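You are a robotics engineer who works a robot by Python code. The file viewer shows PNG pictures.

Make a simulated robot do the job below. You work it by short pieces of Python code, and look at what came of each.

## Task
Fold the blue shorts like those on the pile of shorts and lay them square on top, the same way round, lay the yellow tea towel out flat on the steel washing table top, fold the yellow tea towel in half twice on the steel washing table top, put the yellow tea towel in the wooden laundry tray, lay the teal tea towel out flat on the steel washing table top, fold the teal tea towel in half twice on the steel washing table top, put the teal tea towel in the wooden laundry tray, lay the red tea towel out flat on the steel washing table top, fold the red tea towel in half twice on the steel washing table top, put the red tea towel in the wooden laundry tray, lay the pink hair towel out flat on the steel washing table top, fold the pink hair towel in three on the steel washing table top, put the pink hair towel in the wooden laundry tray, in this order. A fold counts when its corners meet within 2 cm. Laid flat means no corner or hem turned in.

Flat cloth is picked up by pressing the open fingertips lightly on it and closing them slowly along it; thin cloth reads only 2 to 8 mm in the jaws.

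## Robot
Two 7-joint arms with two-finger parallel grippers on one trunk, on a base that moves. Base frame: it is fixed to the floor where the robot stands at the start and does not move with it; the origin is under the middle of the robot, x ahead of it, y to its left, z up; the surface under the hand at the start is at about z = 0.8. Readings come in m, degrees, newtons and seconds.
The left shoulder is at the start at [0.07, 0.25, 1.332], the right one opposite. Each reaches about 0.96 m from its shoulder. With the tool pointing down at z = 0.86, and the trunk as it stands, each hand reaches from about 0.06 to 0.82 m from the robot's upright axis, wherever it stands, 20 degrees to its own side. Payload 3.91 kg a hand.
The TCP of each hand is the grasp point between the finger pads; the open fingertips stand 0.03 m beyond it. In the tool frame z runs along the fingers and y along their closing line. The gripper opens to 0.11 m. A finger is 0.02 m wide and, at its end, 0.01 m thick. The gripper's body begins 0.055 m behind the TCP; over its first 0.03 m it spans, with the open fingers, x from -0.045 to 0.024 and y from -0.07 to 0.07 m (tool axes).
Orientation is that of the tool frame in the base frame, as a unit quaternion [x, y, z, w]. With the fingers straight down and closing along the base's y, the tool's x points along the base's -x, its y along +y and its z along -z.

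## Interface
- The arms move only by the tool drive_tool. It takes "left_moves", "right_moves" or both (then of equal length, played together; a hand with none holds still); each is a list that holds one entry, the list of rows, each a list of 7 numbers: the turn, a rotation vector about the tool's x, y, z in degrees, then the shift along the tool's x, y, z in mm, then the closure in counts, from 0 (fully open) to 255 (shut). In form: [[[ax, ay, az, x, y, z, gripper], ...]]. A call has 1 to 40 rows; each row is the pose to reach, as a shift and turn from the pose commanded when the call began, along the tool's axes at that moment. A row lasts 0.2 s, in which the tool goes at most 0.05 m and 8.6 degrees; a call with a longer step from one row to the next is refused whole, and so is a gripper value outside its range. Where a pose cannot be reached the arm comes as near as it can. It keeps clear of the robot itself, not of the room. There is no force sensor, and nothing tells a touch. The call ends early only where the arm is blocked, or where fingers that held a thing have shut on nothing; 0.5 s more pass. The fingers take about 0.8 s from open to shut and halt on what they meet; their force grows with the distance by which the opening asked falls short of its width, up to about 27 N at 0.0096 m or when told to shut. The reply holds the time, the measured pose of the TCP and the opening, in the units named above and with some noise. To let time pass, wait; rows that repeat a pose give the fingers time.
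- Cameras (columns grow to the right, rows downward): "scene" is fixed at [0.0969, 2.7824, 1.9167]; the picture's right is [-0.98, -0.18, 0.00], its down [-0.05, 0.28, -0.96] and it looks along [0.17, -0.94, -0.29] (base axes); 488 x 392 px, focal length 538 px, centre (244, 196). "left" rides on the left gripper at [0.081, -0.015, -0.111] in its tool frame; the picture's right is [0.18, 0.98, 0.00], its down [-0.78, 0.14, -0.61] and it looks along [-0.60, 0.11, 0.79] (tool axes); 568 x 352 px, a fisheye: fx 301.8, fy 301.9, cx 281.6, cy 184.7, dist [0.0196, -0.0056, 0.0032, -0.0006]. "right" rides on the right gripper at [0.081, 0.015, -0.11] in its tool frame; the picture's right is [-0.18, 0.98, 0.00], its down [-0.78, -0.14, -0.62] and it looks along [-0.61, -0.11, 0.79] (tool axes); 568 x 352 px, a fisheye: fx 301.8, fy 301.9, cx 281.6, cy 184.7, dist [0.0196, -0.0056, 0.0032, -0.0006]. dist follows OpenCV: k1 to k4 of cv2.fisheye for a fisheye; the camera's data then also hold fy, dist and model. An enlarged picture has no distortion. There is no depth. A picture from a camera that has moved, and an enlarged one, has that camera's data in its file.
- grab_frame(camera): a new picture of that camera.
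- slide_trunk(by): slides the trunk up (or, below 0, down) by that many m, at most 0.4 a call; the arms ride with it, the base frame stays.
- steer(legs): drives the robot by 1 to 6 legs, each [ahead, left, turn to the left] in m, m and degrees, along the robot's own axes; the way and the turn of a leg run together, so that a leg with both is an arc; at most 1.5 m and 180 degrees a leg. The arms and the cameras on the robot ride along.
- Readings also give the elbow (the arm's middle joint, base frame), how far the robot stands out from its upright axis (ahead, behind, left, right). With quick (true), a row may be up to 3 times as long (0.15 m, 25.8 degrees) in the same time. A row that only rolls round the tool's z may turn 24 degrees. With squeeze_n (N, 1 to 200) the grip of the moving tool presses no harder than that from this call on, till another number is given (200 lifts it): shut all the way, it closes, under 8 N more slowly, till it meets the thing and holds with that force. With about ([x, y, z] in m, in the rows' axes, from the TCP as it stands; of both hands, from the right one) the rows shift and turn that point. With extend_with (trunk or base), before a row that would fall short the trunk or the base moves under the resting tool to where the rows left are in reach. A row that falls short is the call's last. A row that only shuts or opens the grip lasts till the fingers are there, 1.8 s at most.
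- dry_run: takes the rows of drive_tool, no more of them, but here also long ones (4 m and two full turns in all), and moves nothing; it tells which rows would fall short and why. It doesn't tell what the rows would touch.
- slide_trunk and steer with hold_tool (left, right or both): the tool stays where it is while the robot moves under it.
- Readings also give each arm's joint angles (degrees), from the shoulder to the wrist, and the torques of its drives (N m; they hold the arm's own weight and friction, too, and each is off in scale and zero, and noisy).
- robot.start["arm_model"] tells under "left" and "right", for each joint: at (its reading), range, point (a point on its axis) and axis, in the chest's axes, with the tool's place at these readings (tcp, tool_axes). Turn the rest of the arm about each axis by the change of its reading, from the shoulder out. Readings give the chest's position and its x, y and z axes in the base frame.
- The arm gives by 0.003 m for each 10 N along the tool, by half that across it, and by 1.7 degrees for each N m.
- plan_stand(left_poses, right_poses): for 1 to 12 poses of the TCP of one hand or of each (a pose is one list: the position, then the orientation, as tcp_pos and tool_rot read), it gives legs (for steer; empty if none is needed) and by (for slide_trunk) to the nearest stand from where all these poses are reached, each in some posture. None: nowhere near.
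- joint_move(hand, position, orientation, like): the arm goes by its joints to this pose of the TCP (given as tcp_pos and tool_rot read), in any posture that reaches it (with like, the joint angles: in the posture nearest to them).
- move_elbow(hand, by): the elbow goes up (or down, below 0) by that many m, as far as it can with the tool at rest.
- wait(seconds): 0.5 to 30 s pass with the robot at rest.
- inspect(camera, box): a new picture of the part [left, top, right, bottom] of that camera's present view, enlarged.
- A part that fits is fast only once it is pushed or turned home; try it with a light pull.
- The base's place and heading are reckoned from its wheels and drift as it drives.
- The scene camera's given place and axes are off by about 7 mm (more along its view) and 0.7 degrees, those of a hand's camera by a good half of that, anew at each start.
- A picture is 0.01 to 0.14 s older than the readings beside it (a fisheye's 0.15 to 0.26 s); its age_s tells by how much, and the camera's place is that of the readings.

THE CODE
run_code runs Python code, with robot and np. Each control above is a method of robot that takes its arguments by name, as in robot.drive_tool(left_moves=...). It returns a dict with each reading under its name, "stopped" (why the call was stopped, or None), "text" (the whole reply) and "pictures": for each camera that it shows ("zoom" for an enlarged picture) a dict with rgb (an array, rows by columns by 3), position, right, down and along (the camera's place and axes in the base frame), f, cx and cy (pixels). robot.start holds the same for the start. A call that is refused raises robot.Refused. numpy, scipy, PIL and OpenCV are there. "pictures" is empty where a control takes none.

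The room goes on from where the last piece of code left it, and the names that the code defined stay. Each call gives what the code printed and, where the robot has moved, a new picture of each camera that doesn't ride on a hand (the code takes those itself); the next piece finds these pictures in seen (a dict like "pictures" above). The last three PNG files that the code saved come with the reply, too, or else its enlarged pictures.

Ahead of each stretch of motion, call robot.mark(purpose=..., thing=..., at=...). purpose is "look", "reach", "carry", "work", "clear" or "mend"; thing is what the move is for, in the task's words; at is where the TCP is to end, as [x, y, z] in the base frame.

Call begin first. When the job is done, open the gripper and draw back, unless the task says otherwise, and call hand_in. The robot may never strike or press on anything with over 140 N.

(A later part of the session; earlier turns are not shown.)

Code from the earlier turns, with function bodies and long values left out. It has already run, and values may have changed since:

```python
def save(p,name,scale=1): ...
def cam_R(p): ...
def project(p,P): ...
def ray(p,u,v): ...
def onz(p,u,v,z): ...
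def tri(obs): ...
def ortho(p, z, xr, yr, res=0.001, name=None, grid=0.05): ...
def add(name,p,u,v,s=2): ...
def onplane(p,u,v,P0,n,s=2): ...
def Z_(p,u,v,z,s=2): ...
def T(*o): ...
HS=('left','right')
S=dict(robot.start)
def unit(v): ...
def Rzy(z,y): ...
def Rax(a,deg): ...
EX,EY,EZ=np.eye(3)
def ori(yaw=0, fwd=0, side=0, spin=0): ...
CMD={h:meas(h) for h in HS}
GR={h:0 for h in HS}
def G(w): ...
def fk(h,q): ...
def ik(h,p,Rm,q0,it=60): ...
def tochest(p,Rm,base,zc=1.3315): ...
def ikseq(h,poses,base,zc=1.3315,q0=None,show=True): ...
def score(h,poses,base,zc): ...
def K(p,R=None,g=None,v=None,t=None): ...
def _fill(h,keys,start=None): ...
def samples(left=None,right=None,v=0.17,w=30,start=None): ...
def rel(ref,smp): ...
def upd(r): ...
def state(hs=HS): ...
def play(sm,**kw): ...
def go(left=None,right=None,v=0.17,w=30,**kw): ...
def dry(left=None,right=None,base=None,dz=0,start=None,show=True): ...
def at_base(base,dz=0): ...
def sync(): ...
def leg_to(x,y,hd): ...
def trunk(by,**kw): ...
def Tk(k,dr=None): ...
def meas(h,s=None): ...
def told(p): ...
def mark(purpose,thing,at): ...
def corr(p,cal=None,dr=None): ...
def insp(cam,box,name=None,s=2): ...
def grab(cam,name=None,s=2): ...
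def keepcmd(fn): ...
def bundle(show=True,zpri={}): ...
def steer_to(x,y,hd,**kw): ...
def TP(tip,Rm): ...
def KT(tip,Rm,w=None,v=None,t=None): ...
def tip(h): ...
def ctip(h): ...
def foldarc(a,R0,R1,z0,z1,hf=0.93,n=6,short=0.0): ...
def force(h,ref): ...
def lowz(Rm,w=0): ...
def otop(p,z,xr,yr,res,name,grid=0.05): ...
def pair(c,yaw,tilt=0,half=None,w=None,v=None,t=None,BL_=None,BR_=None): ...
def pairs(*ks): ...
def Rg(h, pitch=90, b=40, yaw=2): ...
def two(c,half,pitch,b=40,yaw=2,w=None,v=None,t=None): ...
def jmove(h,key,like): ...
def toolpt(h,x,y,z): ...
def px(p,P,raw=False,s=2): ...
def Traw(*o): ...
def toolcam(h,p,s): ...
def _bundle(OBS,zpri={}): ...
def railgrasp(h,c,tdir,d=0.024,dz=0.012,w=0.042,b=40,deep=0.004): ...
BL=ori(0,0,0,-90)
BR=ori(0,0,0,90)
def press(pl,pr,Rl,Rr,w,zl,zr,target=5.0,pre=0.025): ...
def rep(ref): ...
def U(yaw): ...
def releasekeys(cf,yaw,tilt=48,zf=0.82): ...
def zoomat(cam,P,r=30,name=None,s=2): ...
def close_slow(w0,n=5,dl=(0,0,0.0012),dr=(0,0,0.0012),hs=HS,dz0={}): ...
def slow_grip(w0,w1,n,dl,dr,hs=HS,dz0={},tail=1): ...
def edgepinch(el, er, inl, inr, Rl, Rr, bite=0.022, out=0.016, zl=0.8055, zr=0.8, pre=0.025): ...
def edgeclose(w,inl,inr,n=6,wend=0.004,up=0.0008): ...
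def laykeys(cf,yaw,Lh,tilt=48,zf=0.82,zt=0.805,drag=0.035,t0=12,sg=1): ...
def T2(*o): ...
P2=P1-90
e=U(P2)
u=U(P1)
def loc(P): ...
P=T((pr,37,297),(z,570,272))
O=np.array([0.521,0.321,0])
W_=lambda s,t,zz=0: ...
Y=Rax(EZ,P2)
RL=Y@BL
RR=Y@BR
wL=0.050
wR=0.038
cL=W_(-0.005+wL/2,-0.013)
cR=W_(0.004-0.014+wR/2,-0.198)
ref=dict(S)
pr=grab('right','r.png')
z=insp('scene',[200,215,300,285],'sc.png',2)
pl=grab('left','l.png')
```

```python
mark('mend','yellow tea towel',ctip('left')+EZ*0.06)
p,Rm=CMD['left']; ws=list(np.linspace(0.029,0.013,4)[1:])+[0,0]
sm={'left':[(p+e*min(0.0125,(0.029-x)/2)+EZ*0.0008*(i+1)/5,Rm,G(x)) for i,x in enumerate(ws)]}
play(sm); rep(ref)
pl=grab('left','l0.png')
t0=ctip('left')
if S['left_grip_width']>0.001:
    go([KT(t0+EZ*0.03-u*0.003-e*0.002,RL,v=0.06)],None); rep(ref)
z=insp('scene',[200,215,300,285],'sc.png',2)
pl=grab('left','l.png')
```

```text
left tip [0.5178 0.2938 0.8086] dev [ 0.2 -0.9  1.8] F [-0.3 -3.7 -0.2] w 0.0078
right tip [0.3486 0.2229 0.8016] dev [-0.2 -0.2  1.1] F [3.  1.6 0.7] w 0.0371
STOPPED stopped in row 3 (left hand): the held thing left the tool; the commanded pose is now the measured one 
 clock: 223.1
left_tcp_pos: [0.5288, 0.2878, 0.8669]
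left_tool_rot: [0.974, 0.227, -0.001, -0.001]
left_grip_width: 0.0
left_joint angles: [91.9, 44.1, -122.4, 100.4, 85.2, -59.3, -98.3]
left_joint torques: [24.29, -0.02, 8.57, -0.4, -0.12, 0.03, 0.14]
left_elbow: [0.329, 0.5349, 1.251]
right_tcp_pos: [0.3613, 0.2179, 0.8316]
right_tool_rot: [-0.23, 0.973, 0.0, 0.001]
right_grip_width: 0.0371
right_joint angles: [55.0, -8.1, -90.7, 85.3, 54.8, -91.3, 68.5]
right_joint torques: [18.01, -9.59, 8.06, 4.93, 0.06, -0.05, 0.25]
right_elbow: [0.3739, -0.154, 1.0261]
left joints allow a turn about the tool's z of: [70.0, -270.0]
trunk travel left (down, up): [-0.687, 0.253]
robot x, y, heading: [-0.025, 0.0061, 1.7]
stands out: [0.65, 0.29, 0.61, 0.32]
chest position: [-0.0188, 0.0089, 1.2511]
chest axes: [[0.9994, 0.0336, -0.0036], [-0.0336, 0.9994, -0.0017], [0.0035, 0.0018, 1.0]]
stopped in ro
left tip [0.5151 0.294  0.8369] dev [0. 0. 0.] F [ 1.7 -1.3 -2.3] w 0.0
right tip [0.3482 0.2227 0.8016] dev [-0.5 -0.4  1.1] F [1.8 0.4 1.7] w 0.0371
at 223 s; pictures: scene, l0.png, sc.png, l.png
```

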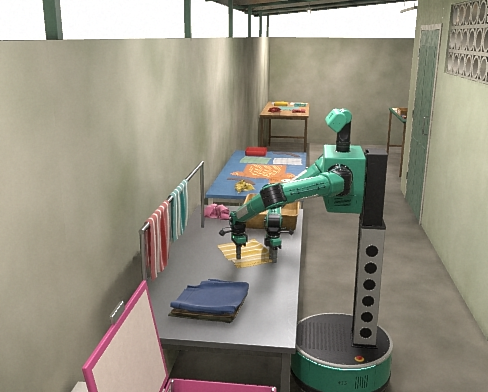

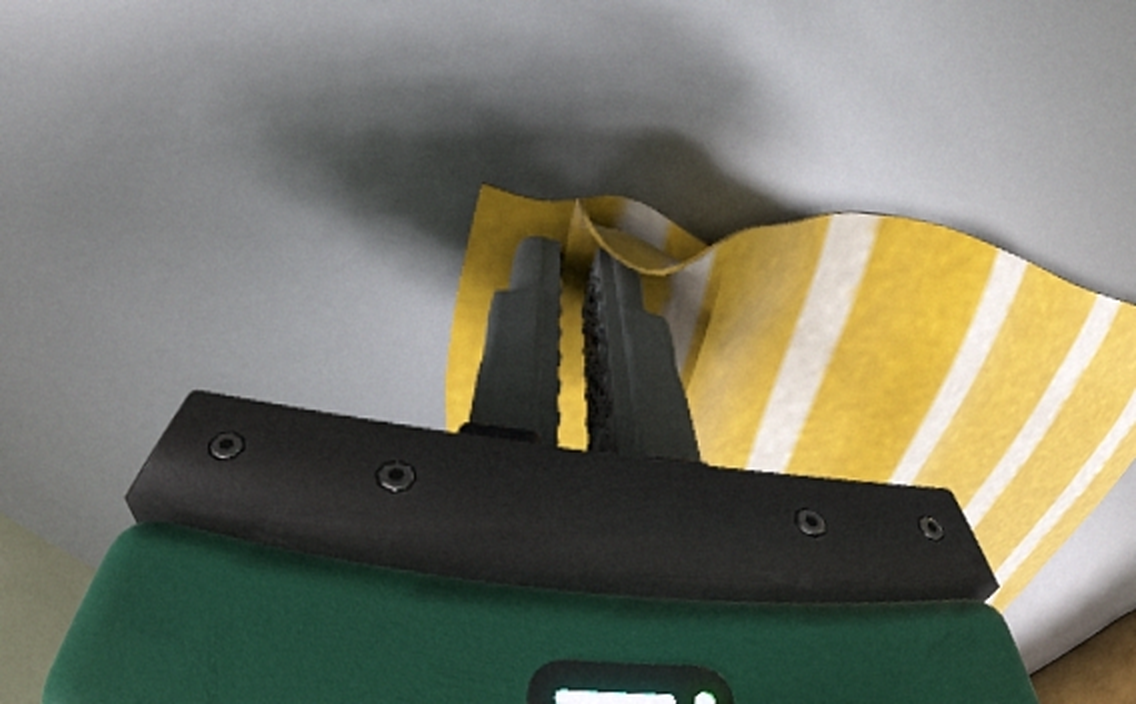

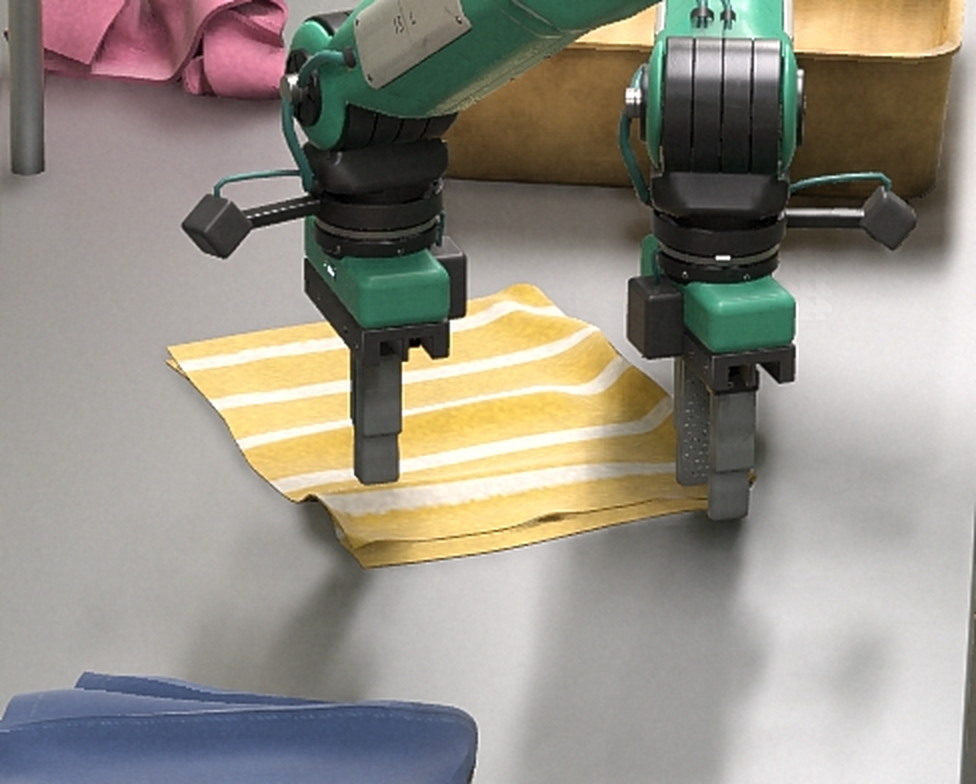

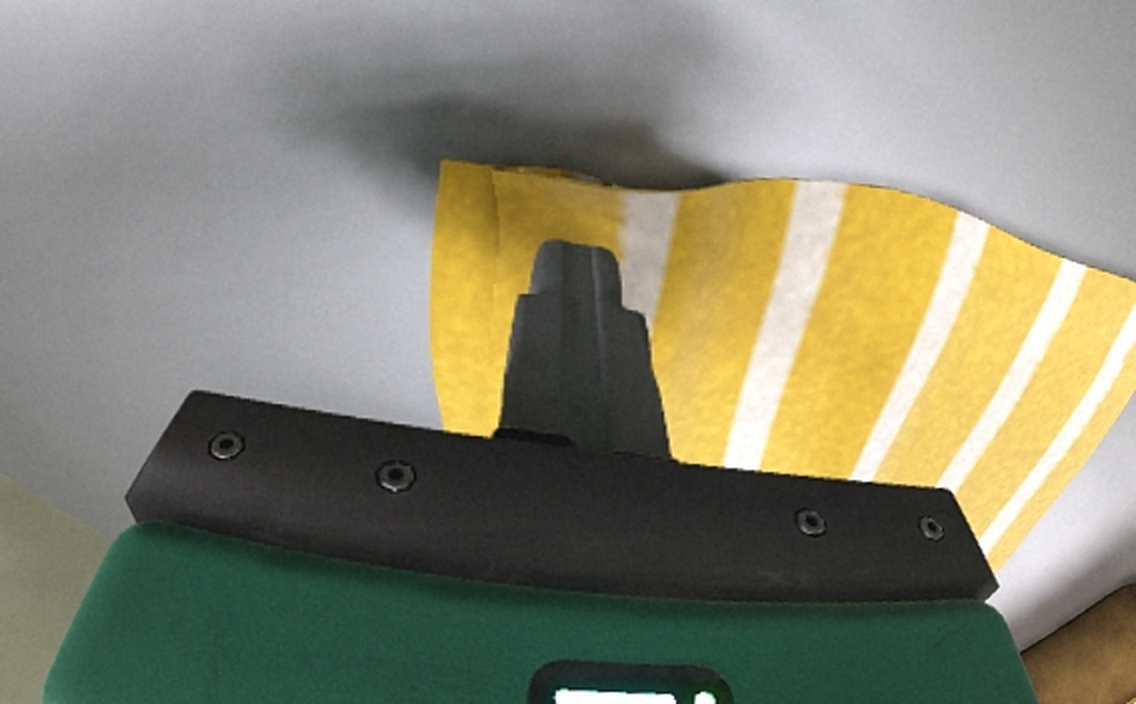

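```python
GR['left']=255
for n,(a,b) in dict(TR=(167,346),BR=(164,361),TL=(352,545),BL=(366,568)).items(): P=Z_(z,a,b,0.807); print(n,P,loc(P))
for n,(a,b) in dict(BL=(441,160),TL=(491,168)).items(): P=Z_(pl,a,b,0.807); print(n,P,loc(P))
z2=insp('scene',[225,252,255,276],'sc.png',2)
zl=insp('left',[200,40,400,160],'l2.png',2)
zr=insp('right',[0,120,330,352],'r2.png',2)
```

```text
TR [0.681  0.0631 0.807 ] [0.3024 0.0255 0.807 ]
BR [0.6781 0.0856 0.807 ] [0.2811 0.0331 0.807 ]
TL [0.5301 0.3191 0.807 ] [0.0059 0.0073 0.807 ]
BL [0.5181 0.3463 0.807 ] [-0.0239  0.009   0.807 ]
BL [0.5089 0.3377 0.807 ] [-0.0203 -0.0032  0.807 ]
TL [0.5152 0.3243 0.807 ] [-0.0055 -0.0037  0.807 ]
at 223 s; pictures: sc.png, l2.png, r2.png
```

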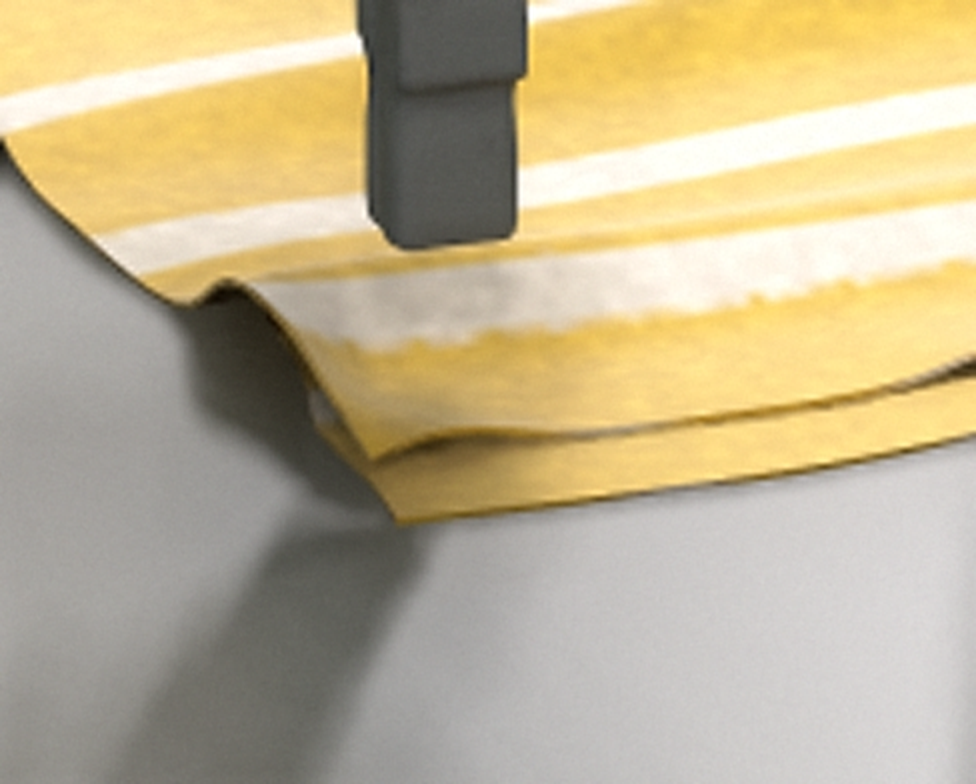

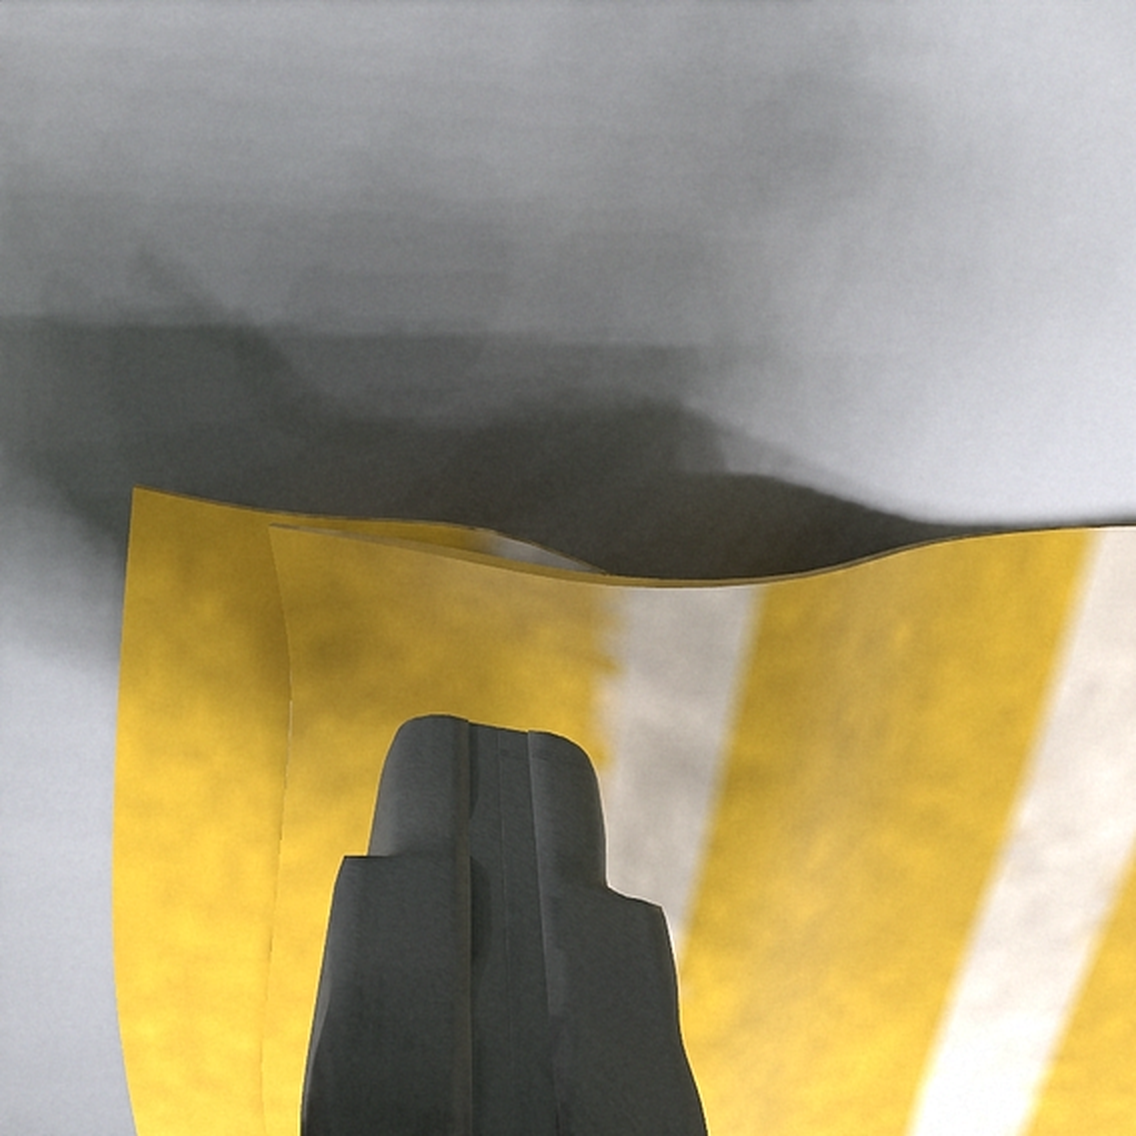

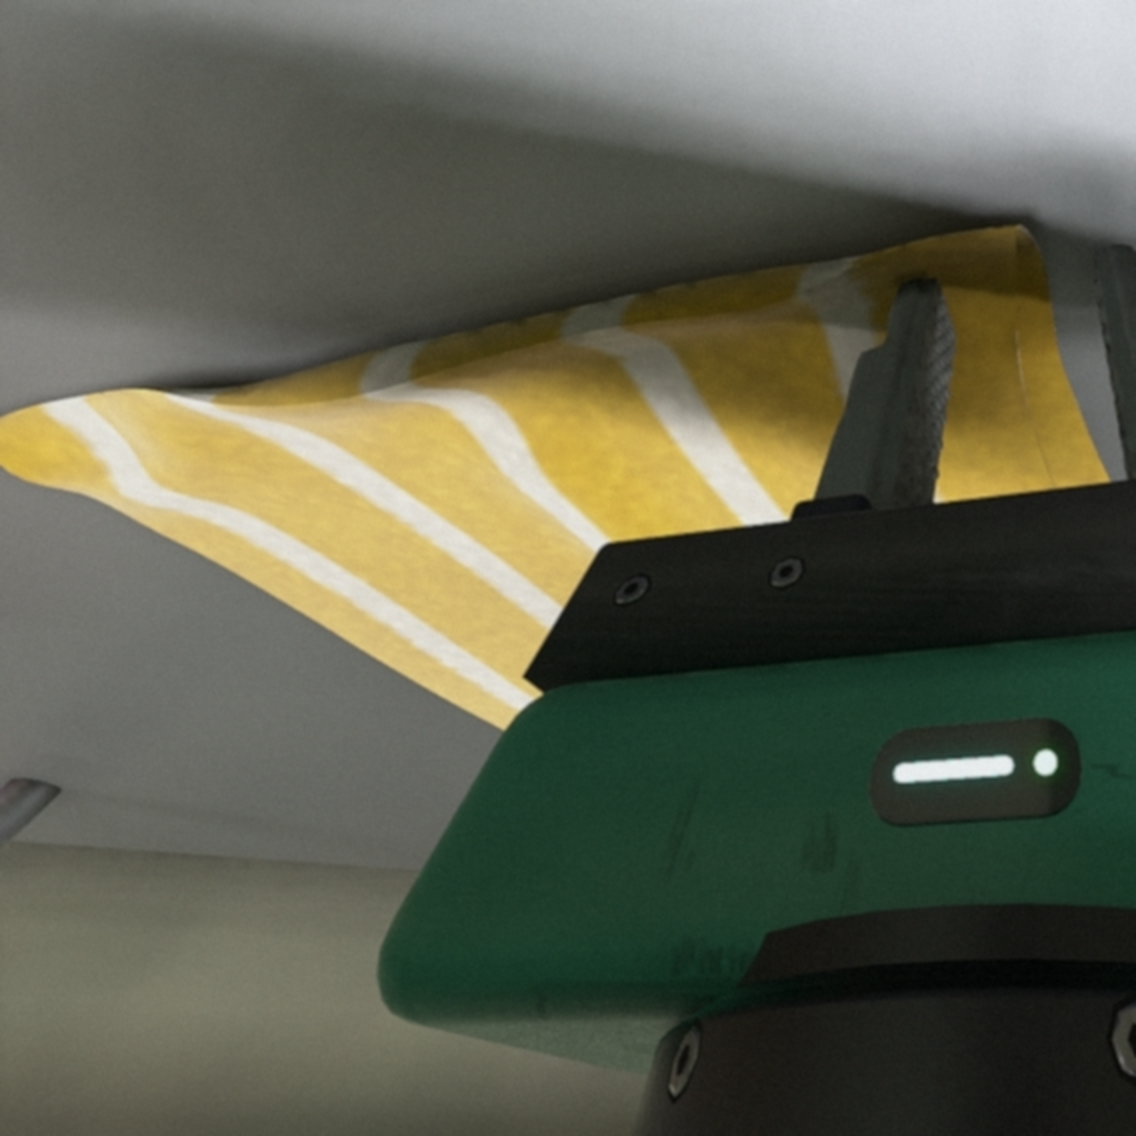

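```python
w0=0.030
c=W_(0.021,-0.028)
mark('mend','yellow tea towel',c+EZ*0.836)
go([KT(c+EZ*0.828,RL,w0,t=0.6),KT(c+EZ*0.8045,RL,v=0.04)],None); rep(ref)
pl=grab('left','l0.png')
p,Rm=CMD['left']; ws=list(np.linspace(w0,0.013,4)[1:])+[0,0,0]
play({'left':[(p+EZ*0.0015*(i+1)/6,Rm,G(x)) for i,x in enumerate(ws)]}); rep(ref)
pl=grab('left','l.png')
z=insp('scene',[200,215,300,285],'sc.png',2)
```

```text
left tip [0.506  0.2895 0.8075] dev [ 0.4 -0.   3. ] F [ 1.9 -0.9  7.7] w 0.0296
right tip [0.3477 0.2227 0.8019] dev [-1.  -0.4  1.4] F [ 1.5 -0.6  0.4] w 0.0371
left tip [0.506  0.2895 0.8077] dev [ 0.5 -0.   1.7] F [ 2.4 -0.1  2.8] w 0.0
right tip [0.3481 0.2228 0.8018] dev [-0.6 -0.3  1.3] F [ 1.9  0.9 -0.5] w 0.0371
at 227 s; pictures: scene, l0.png, l.png, sc.png
```

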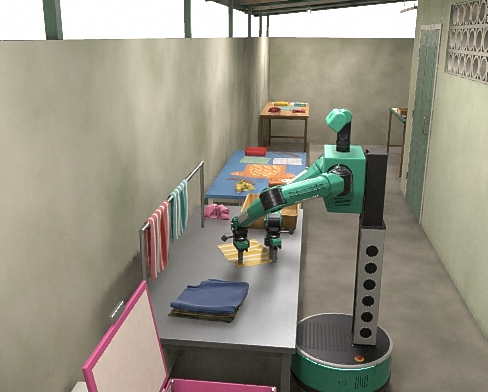

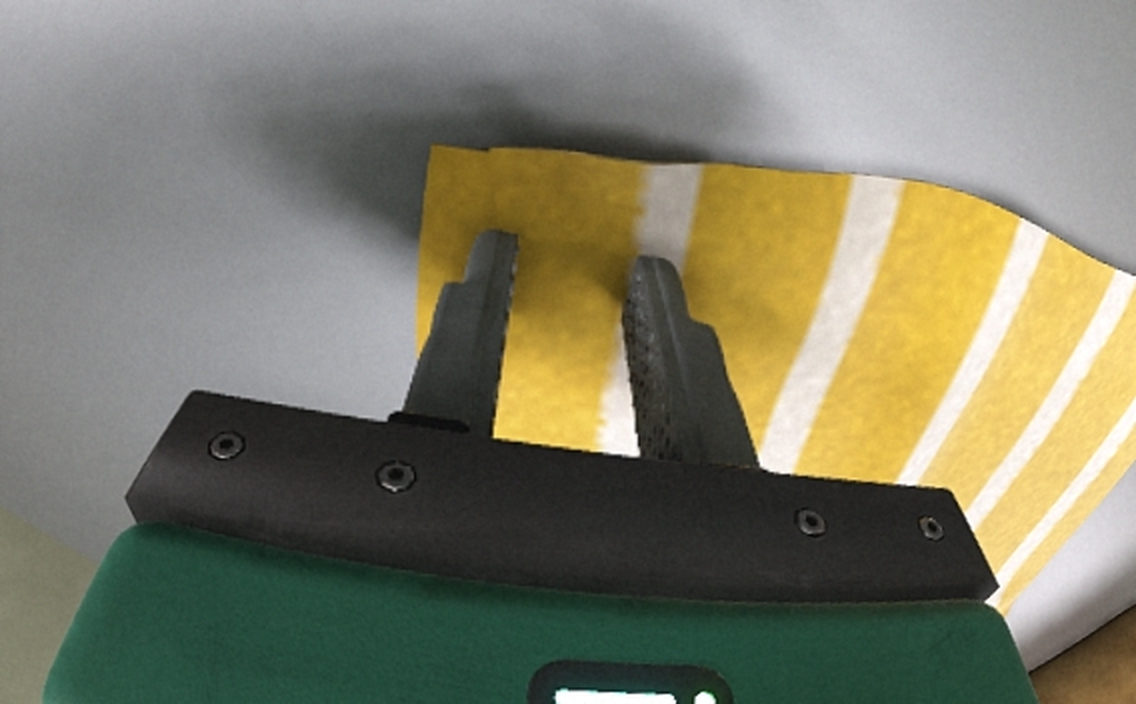

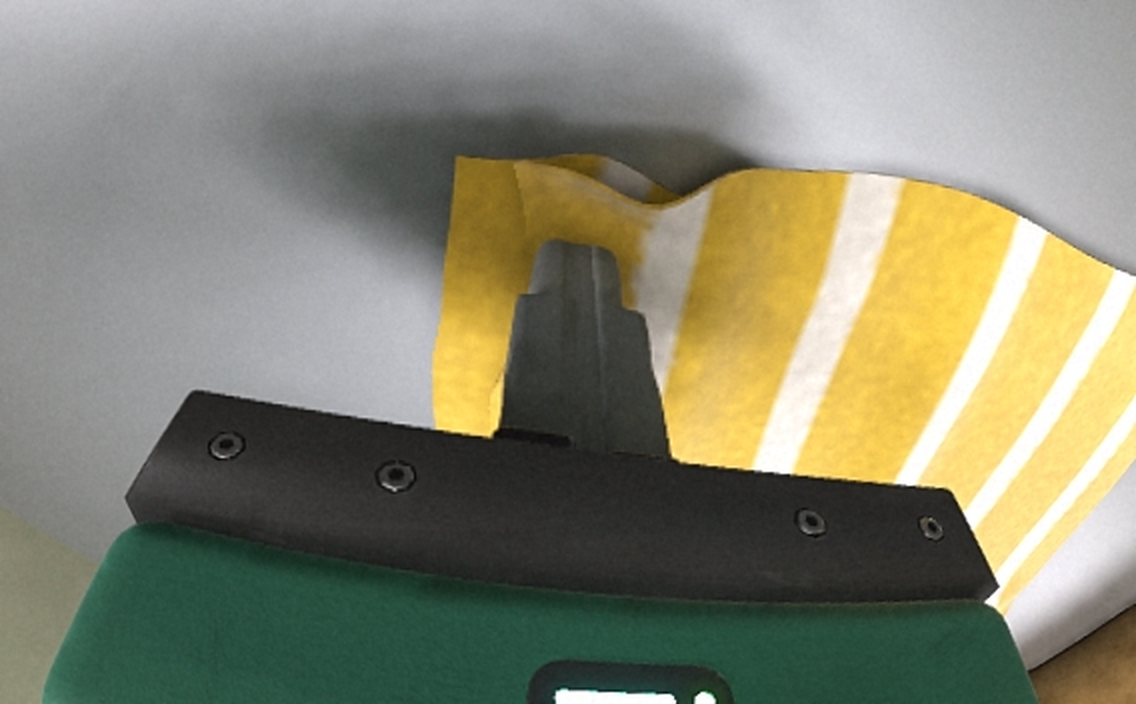

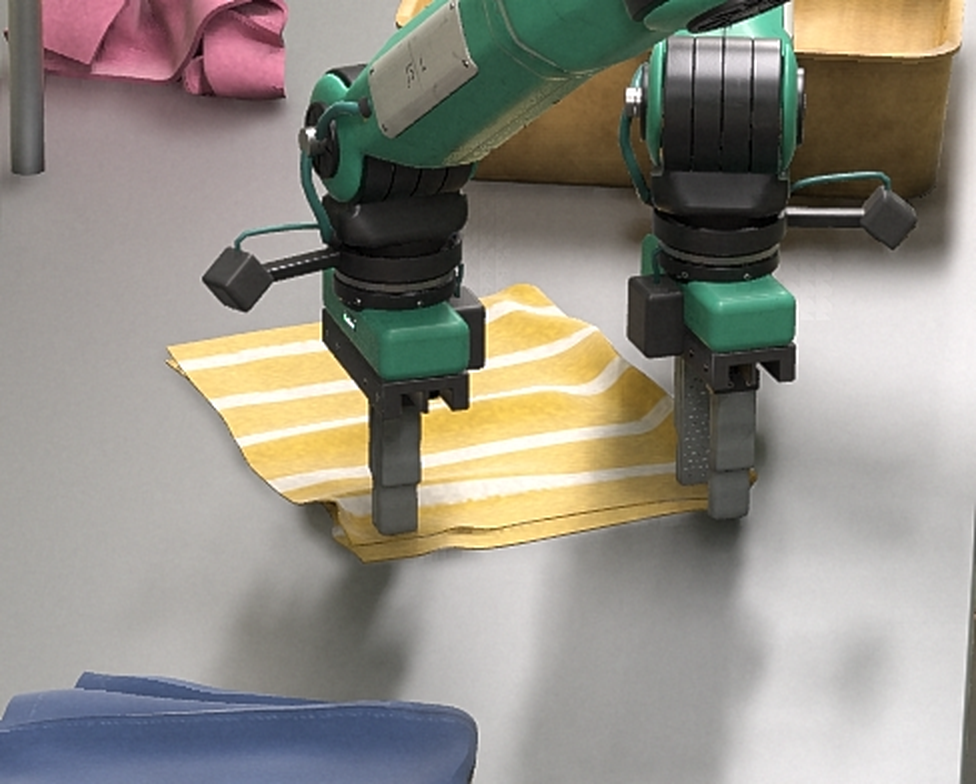

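```python
t0=ctip('left'); print(t0)
go([KT(t0-e*0.024-u*0.002-EZ*0.0007,RL,v=0.035),KT(t0-e*0.026-u*0.002+EZ*0.022,RL,0.02,v=0.05)],None); rep(ref)
pl=grab('left','l.png')
z=insp('scene',[200,215,300,285],'sc.png',2)
```

```text
[0.5056 0.2896 0.806 ]
left tip [0.4921 0.3115 0.8273] dev [ 0.1 -0.3 -0.7] F [ 2.4 -0.1 -1. ] w 0.0195
right tip [0.3482 0.2226 0.8015] dev [-0.5 -0.5  1. ] F [ 1.7  0.8 -0.8] w 0.0371
at 229 s; pictures: scene, l.png, sc.png
```

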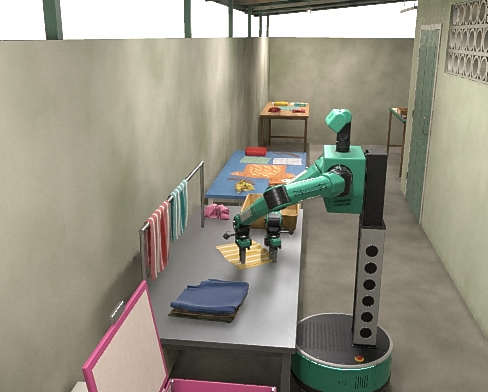

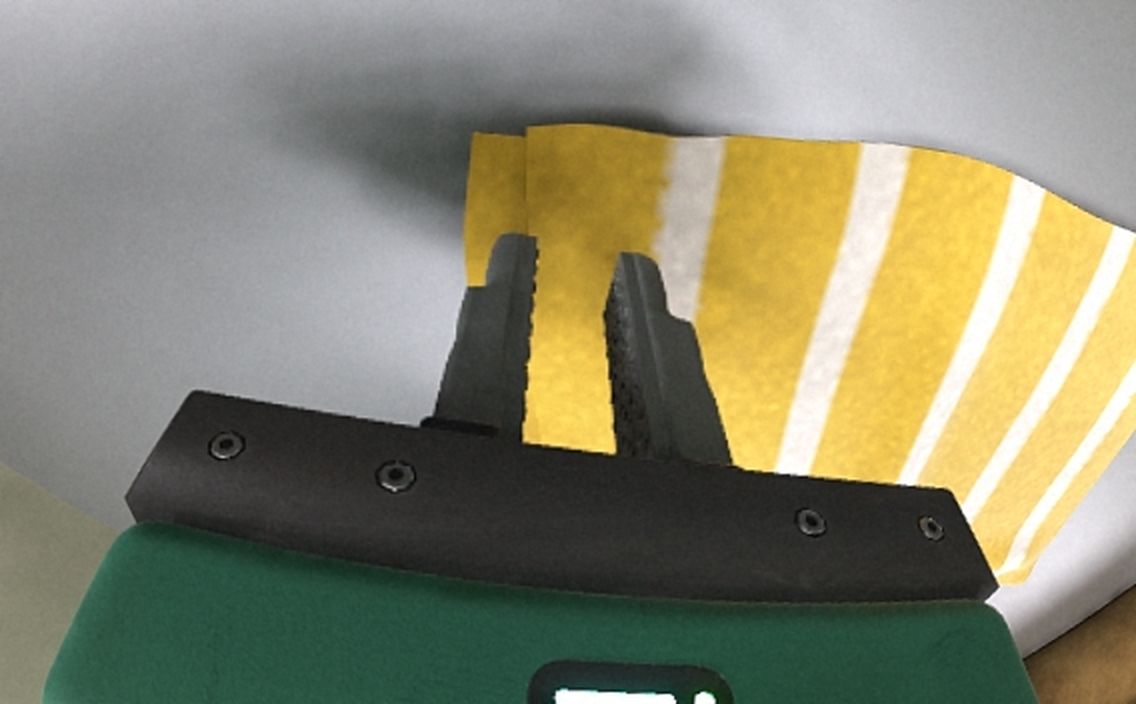

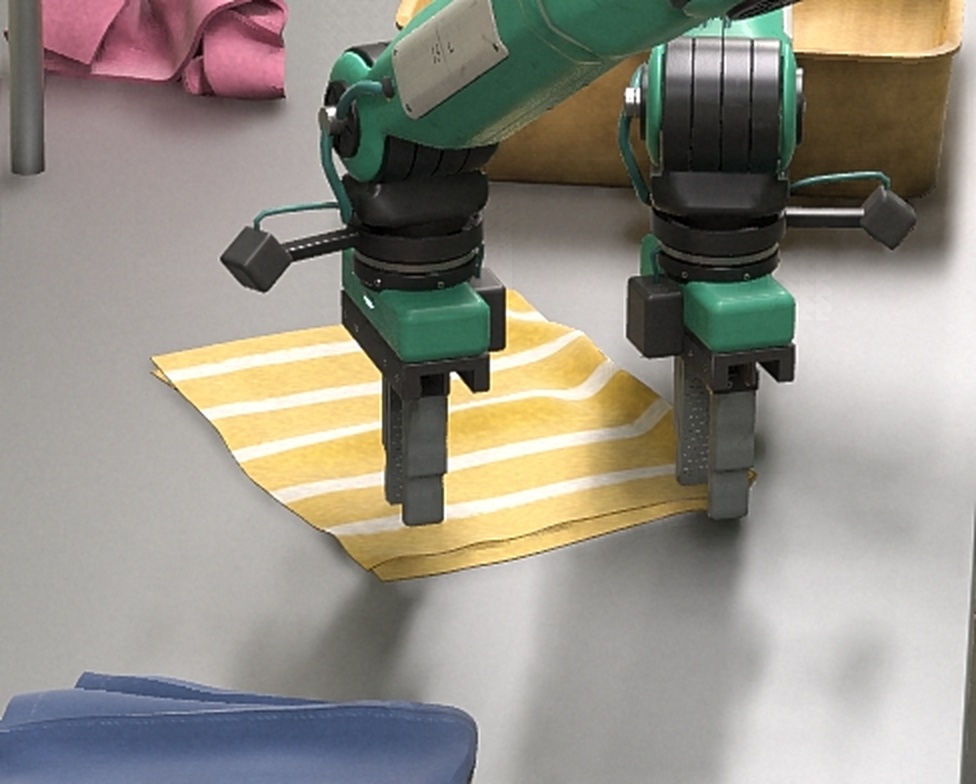

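```python
for n,(a,b) in dict(TR=(149,357),BR=(150,372),TL=(368,570),BL=(381,582)).items(): P=Z_(z,a,b,0.807); print(n,P,loc(P))
for n,(a,b) in dict(BL=(472,132),TL=(526,127),Bedge=(467,285)).items(): P=Z_(pl,a,b,0.807); print(n,P,loc(P))
z2=insp('scene',[210,238,228,254],'sc.png',2)
otop(z,0.807,(0.28,0.75),(-0.12,0.42),0.0006,'top.png',0.05)
zl=insp('left',[200,20,340,160],'l2.png',1)
```

```text
TR [0.6877 0.081  0.807 ] [0.2895 0.0395 0.807 ]
BR [0.6824 0.1029 0.807 ] [0.2676 0.0448 0.807 ]
TL [0.5167 0.3486 0.807 ] [-0.0266  0.0087  0.807 ]
BL [0.5077 0.3622 0.807 ] [-0.0427  0.0068  0.807 ]
BL [0.501  0.3528 0.807 ] [-0.0374 -0.0034  0.807 ]
TL [0.5106 0.3419 0.807 ] [-0.0234  0.0002  0.807 ]
Bedge [0.4603 0.3279 0.807 ] [-0.0337 -0.051   0.807 ]
at 229 s; pictures: sc.png, top.png, l2.png
```

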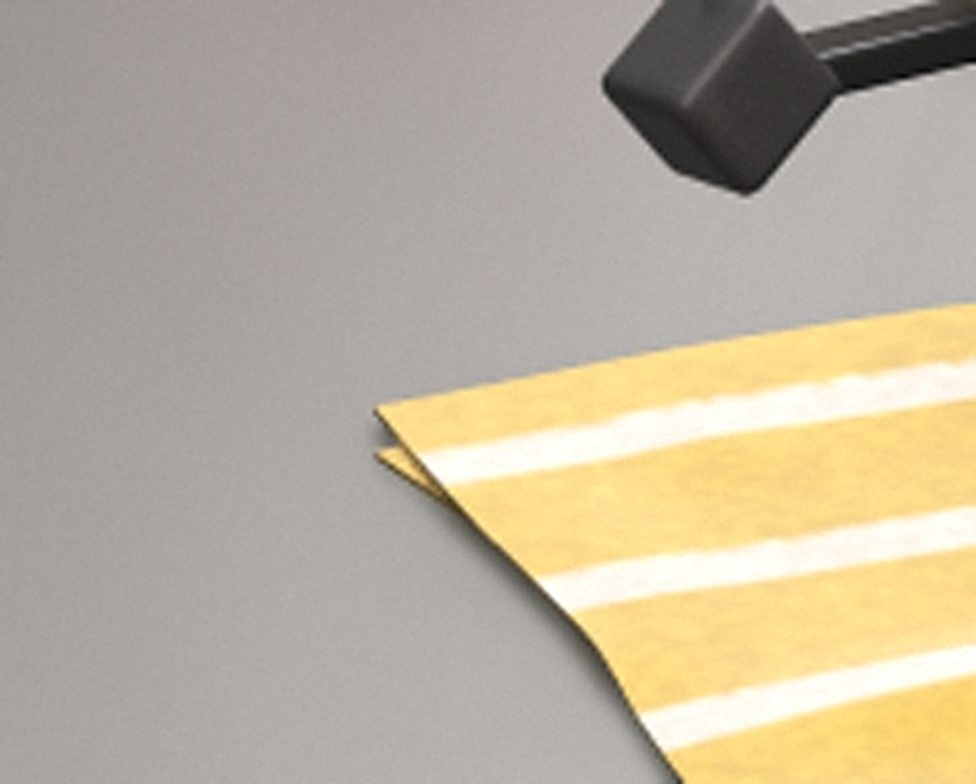

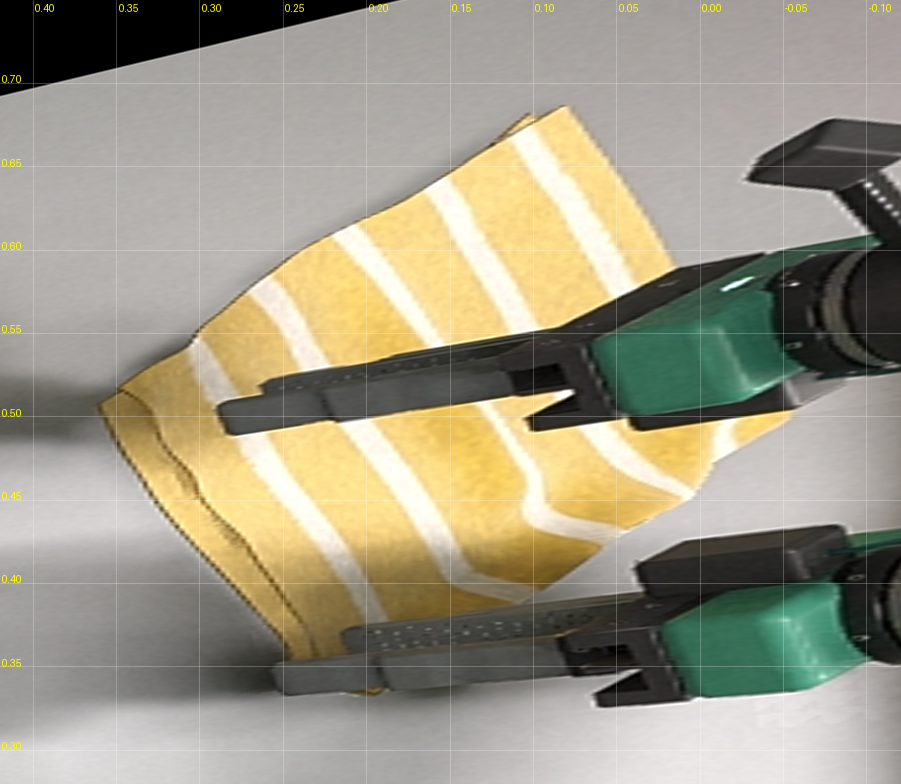

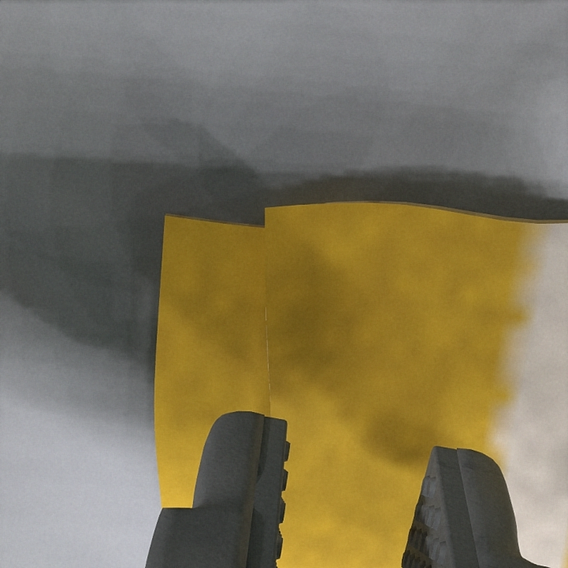

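```python
pr=grab('right','r.png')
zr=insp('right',[200,90,380,250],'r2.png',2)
otop(zr,0.807,(0.30,0.45),(0.15,0.32),0.0002,'tr.png',0.02)
```

```text
at 229 s; pictures: r.png, r2.png, tr.png
```

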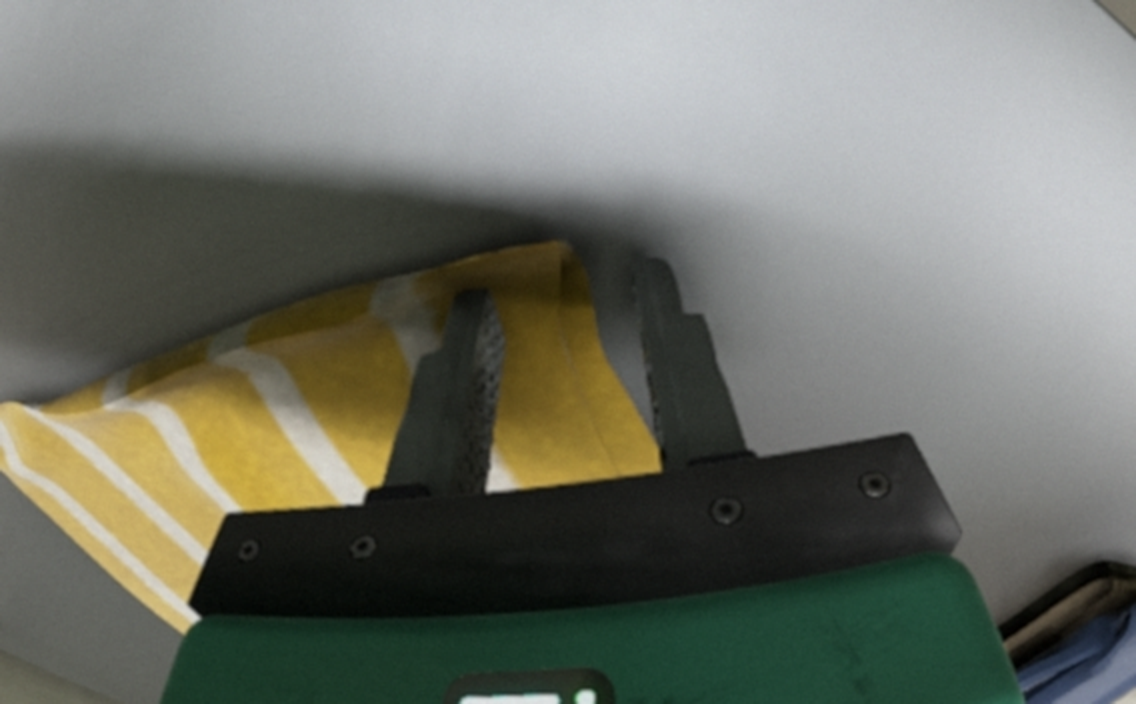

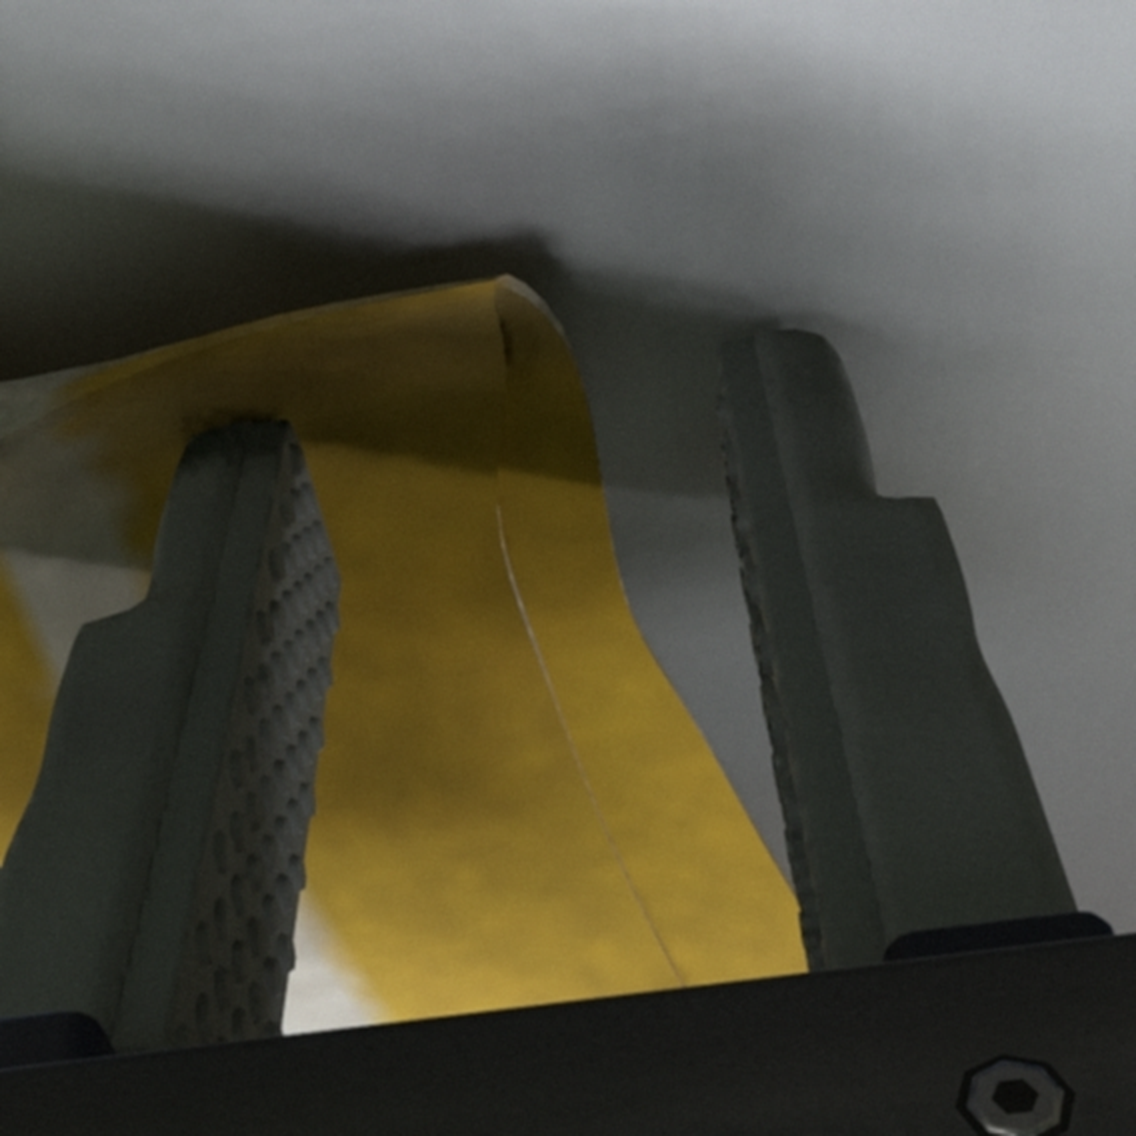

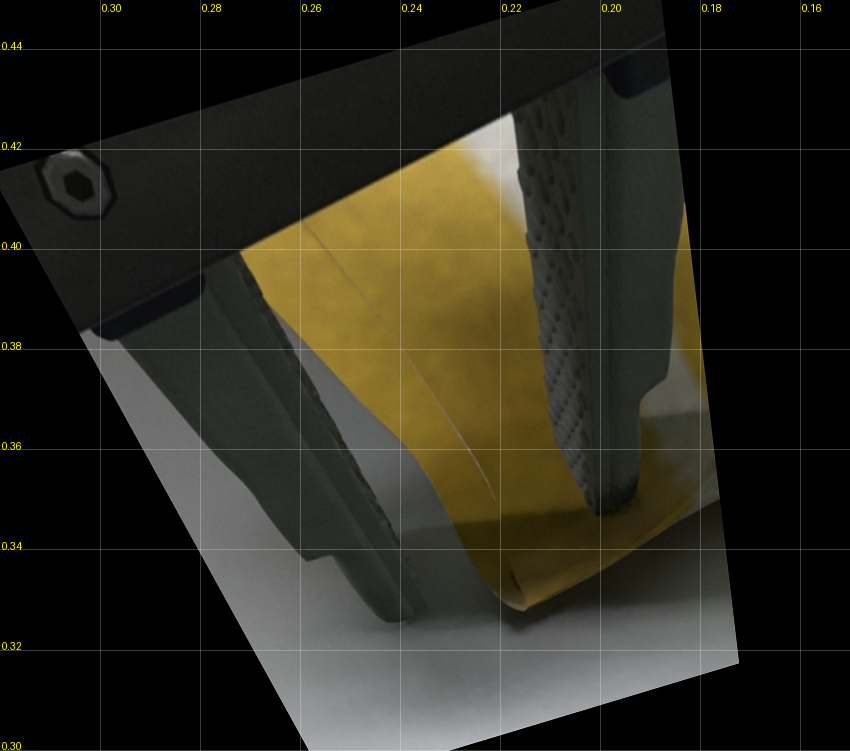

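```python
P1=37; P2=P1-90; u=U(P1); e=U(P2); O=np.array([0.501,0.3528,0])
def loc(P): 
    d=np.array(P)-O; return np.round([d@e,d@u,P[2]],4)
def wrench(h,ref):
    q=np.array(S[h+'_joint angles']); P,Rr,pts,axs=fk(h,q); J=np.hstack([np.cross(axs,P+0.03*Rr[:,2]-pts),axs])
    dt=np.array(S[h+'_joint torques'])-np.array(ref[h+'_joint torques']); wt=np.array([1,1,1,1,8,8,8.])
    F=-np.linalg.lstsq(J*wt[:,None],dt*wt,rcond=None)[0]; A=np.array(S['chest axes']).T
    return np.round(A@F[:3],1),np.round(A@F[3:],2)
Y=Rax(EZ,P2); RL=Rax(u,-2)@Y@BL; RR=Rax(u,-2)@Y@BR
wL=0.060; wR=0.052
cL=W_(-0.005+wL/2,-0.021); cR=W_(0.001+wR/2,-0.199)
mark('work','yellow tea towel',cL+EZ*0.835)
go([KT((ctip('left')+cL)/2*[1,1,0]+EZ*0.827,RL,0.04,t=0.4),KT(cL+EZ*0.822,RL,wL,t=0.6)],[KT(ctip('right')+EZ*0.02,CMD['right'][1],t=0.4),KT(cR+EZ*0.82,RR,wR,t=0.6)])
ref=dict(S)
go([KT(cL+EZ*0.804,RL,v=0.04)],[KT(cR+EZ*0.798,RR,v=0.04)])
rep(ref)
for h in HS: F,M=wrench(h,ref); print(h,F,M,'M.u',M@u)
pl=grab('left','l.png'); pr=grab('right','r.png')
```

```text
left tip [0.499  0.3195 0.8071] dev [-0.2 -0.7  3.1] F [-2.  -0.1  7.8] w 0.0597
right tip [0.3576 0.2115 0.8009] dev [-0.7 -0.   2.9] F [ 0.2 -0.5  3.7] w 0.0519
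left [-3.  -0.1  7.6] [ 0.06 -0.53  0.02] M.u -0.27104383166774804
right [ 0.1 -0.9  3.8] [ 0.11 -0.06 -0.04] M.u 0.05174100471607932
at 232 s; pictures: scene, l.png, r.png
```

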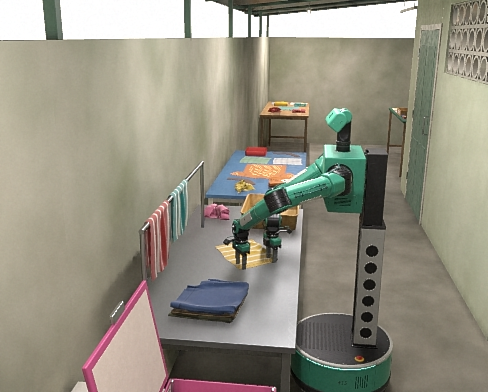

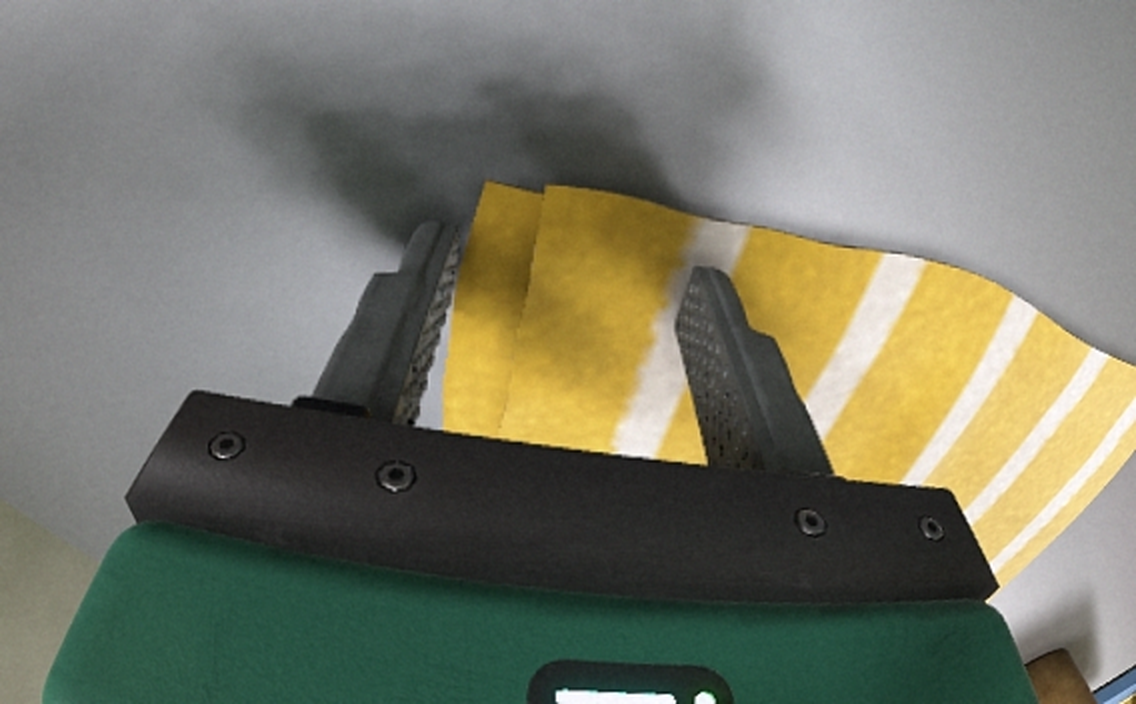

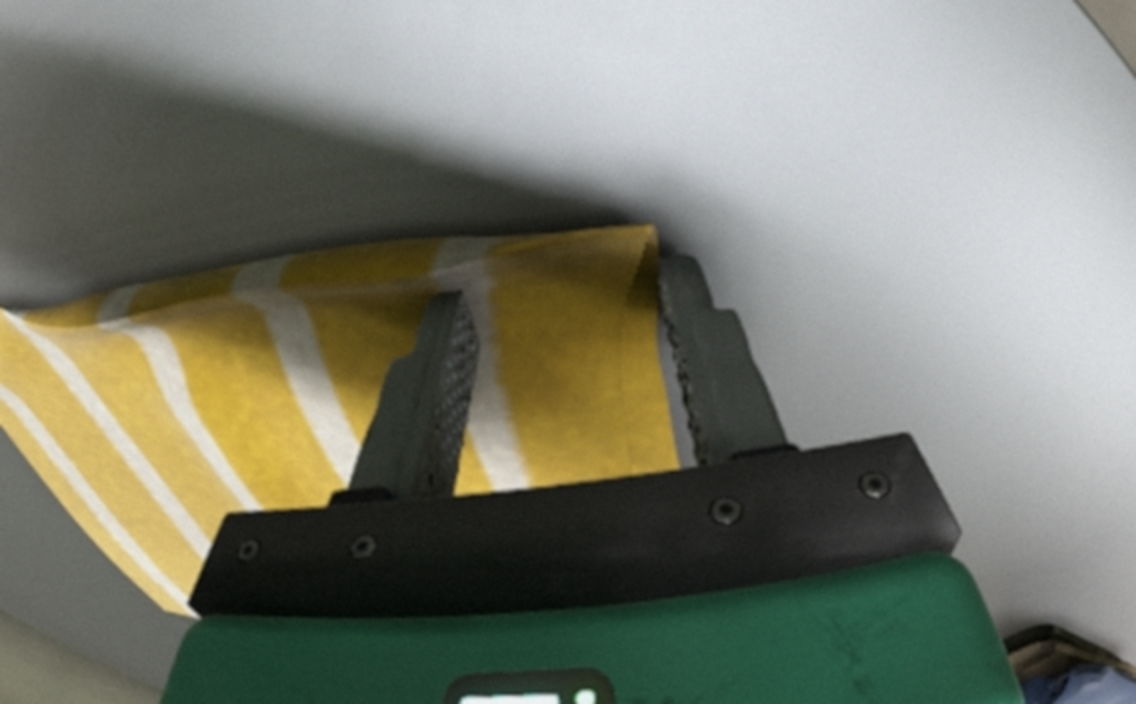

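```python
RL=Rax(u,-3.5)@Y@BL
go([KT(cL+EZ*0.8031,RL,t=0.2)],None)
rep(ref)
for h in HS: F,M=wrench(h,ref); print(h,F,M,'M.u',M@u, 'tilt',np.degrees(np.arcsin(meas(h)[1][2,1])))
zl=insp('left',[190,70,290,170],'l2.png',1)
```

```text
left tip [0.499  0.3195 0.8076] dev [-0.1 -1.   4.6] F [-3.6  2.5 13.2] w 0.0593
right tip [0.3573 0.2115 0.8009] dev [-1.  -0.   2.9] F [0.6 0.6 4.5] w 0.0519
left [-4.3  2.8 12.6] [-0.43 -0.5  -0.02] M.u -0.64432078089636 tilt 2.9338507796218343
right [0.9 1.4 4.6] [-0.37  0.14 -0.04] M.u -0.21124103547621156 tilt -1.9564212331022164
at 233 s; pictures: scene, l2.png
```

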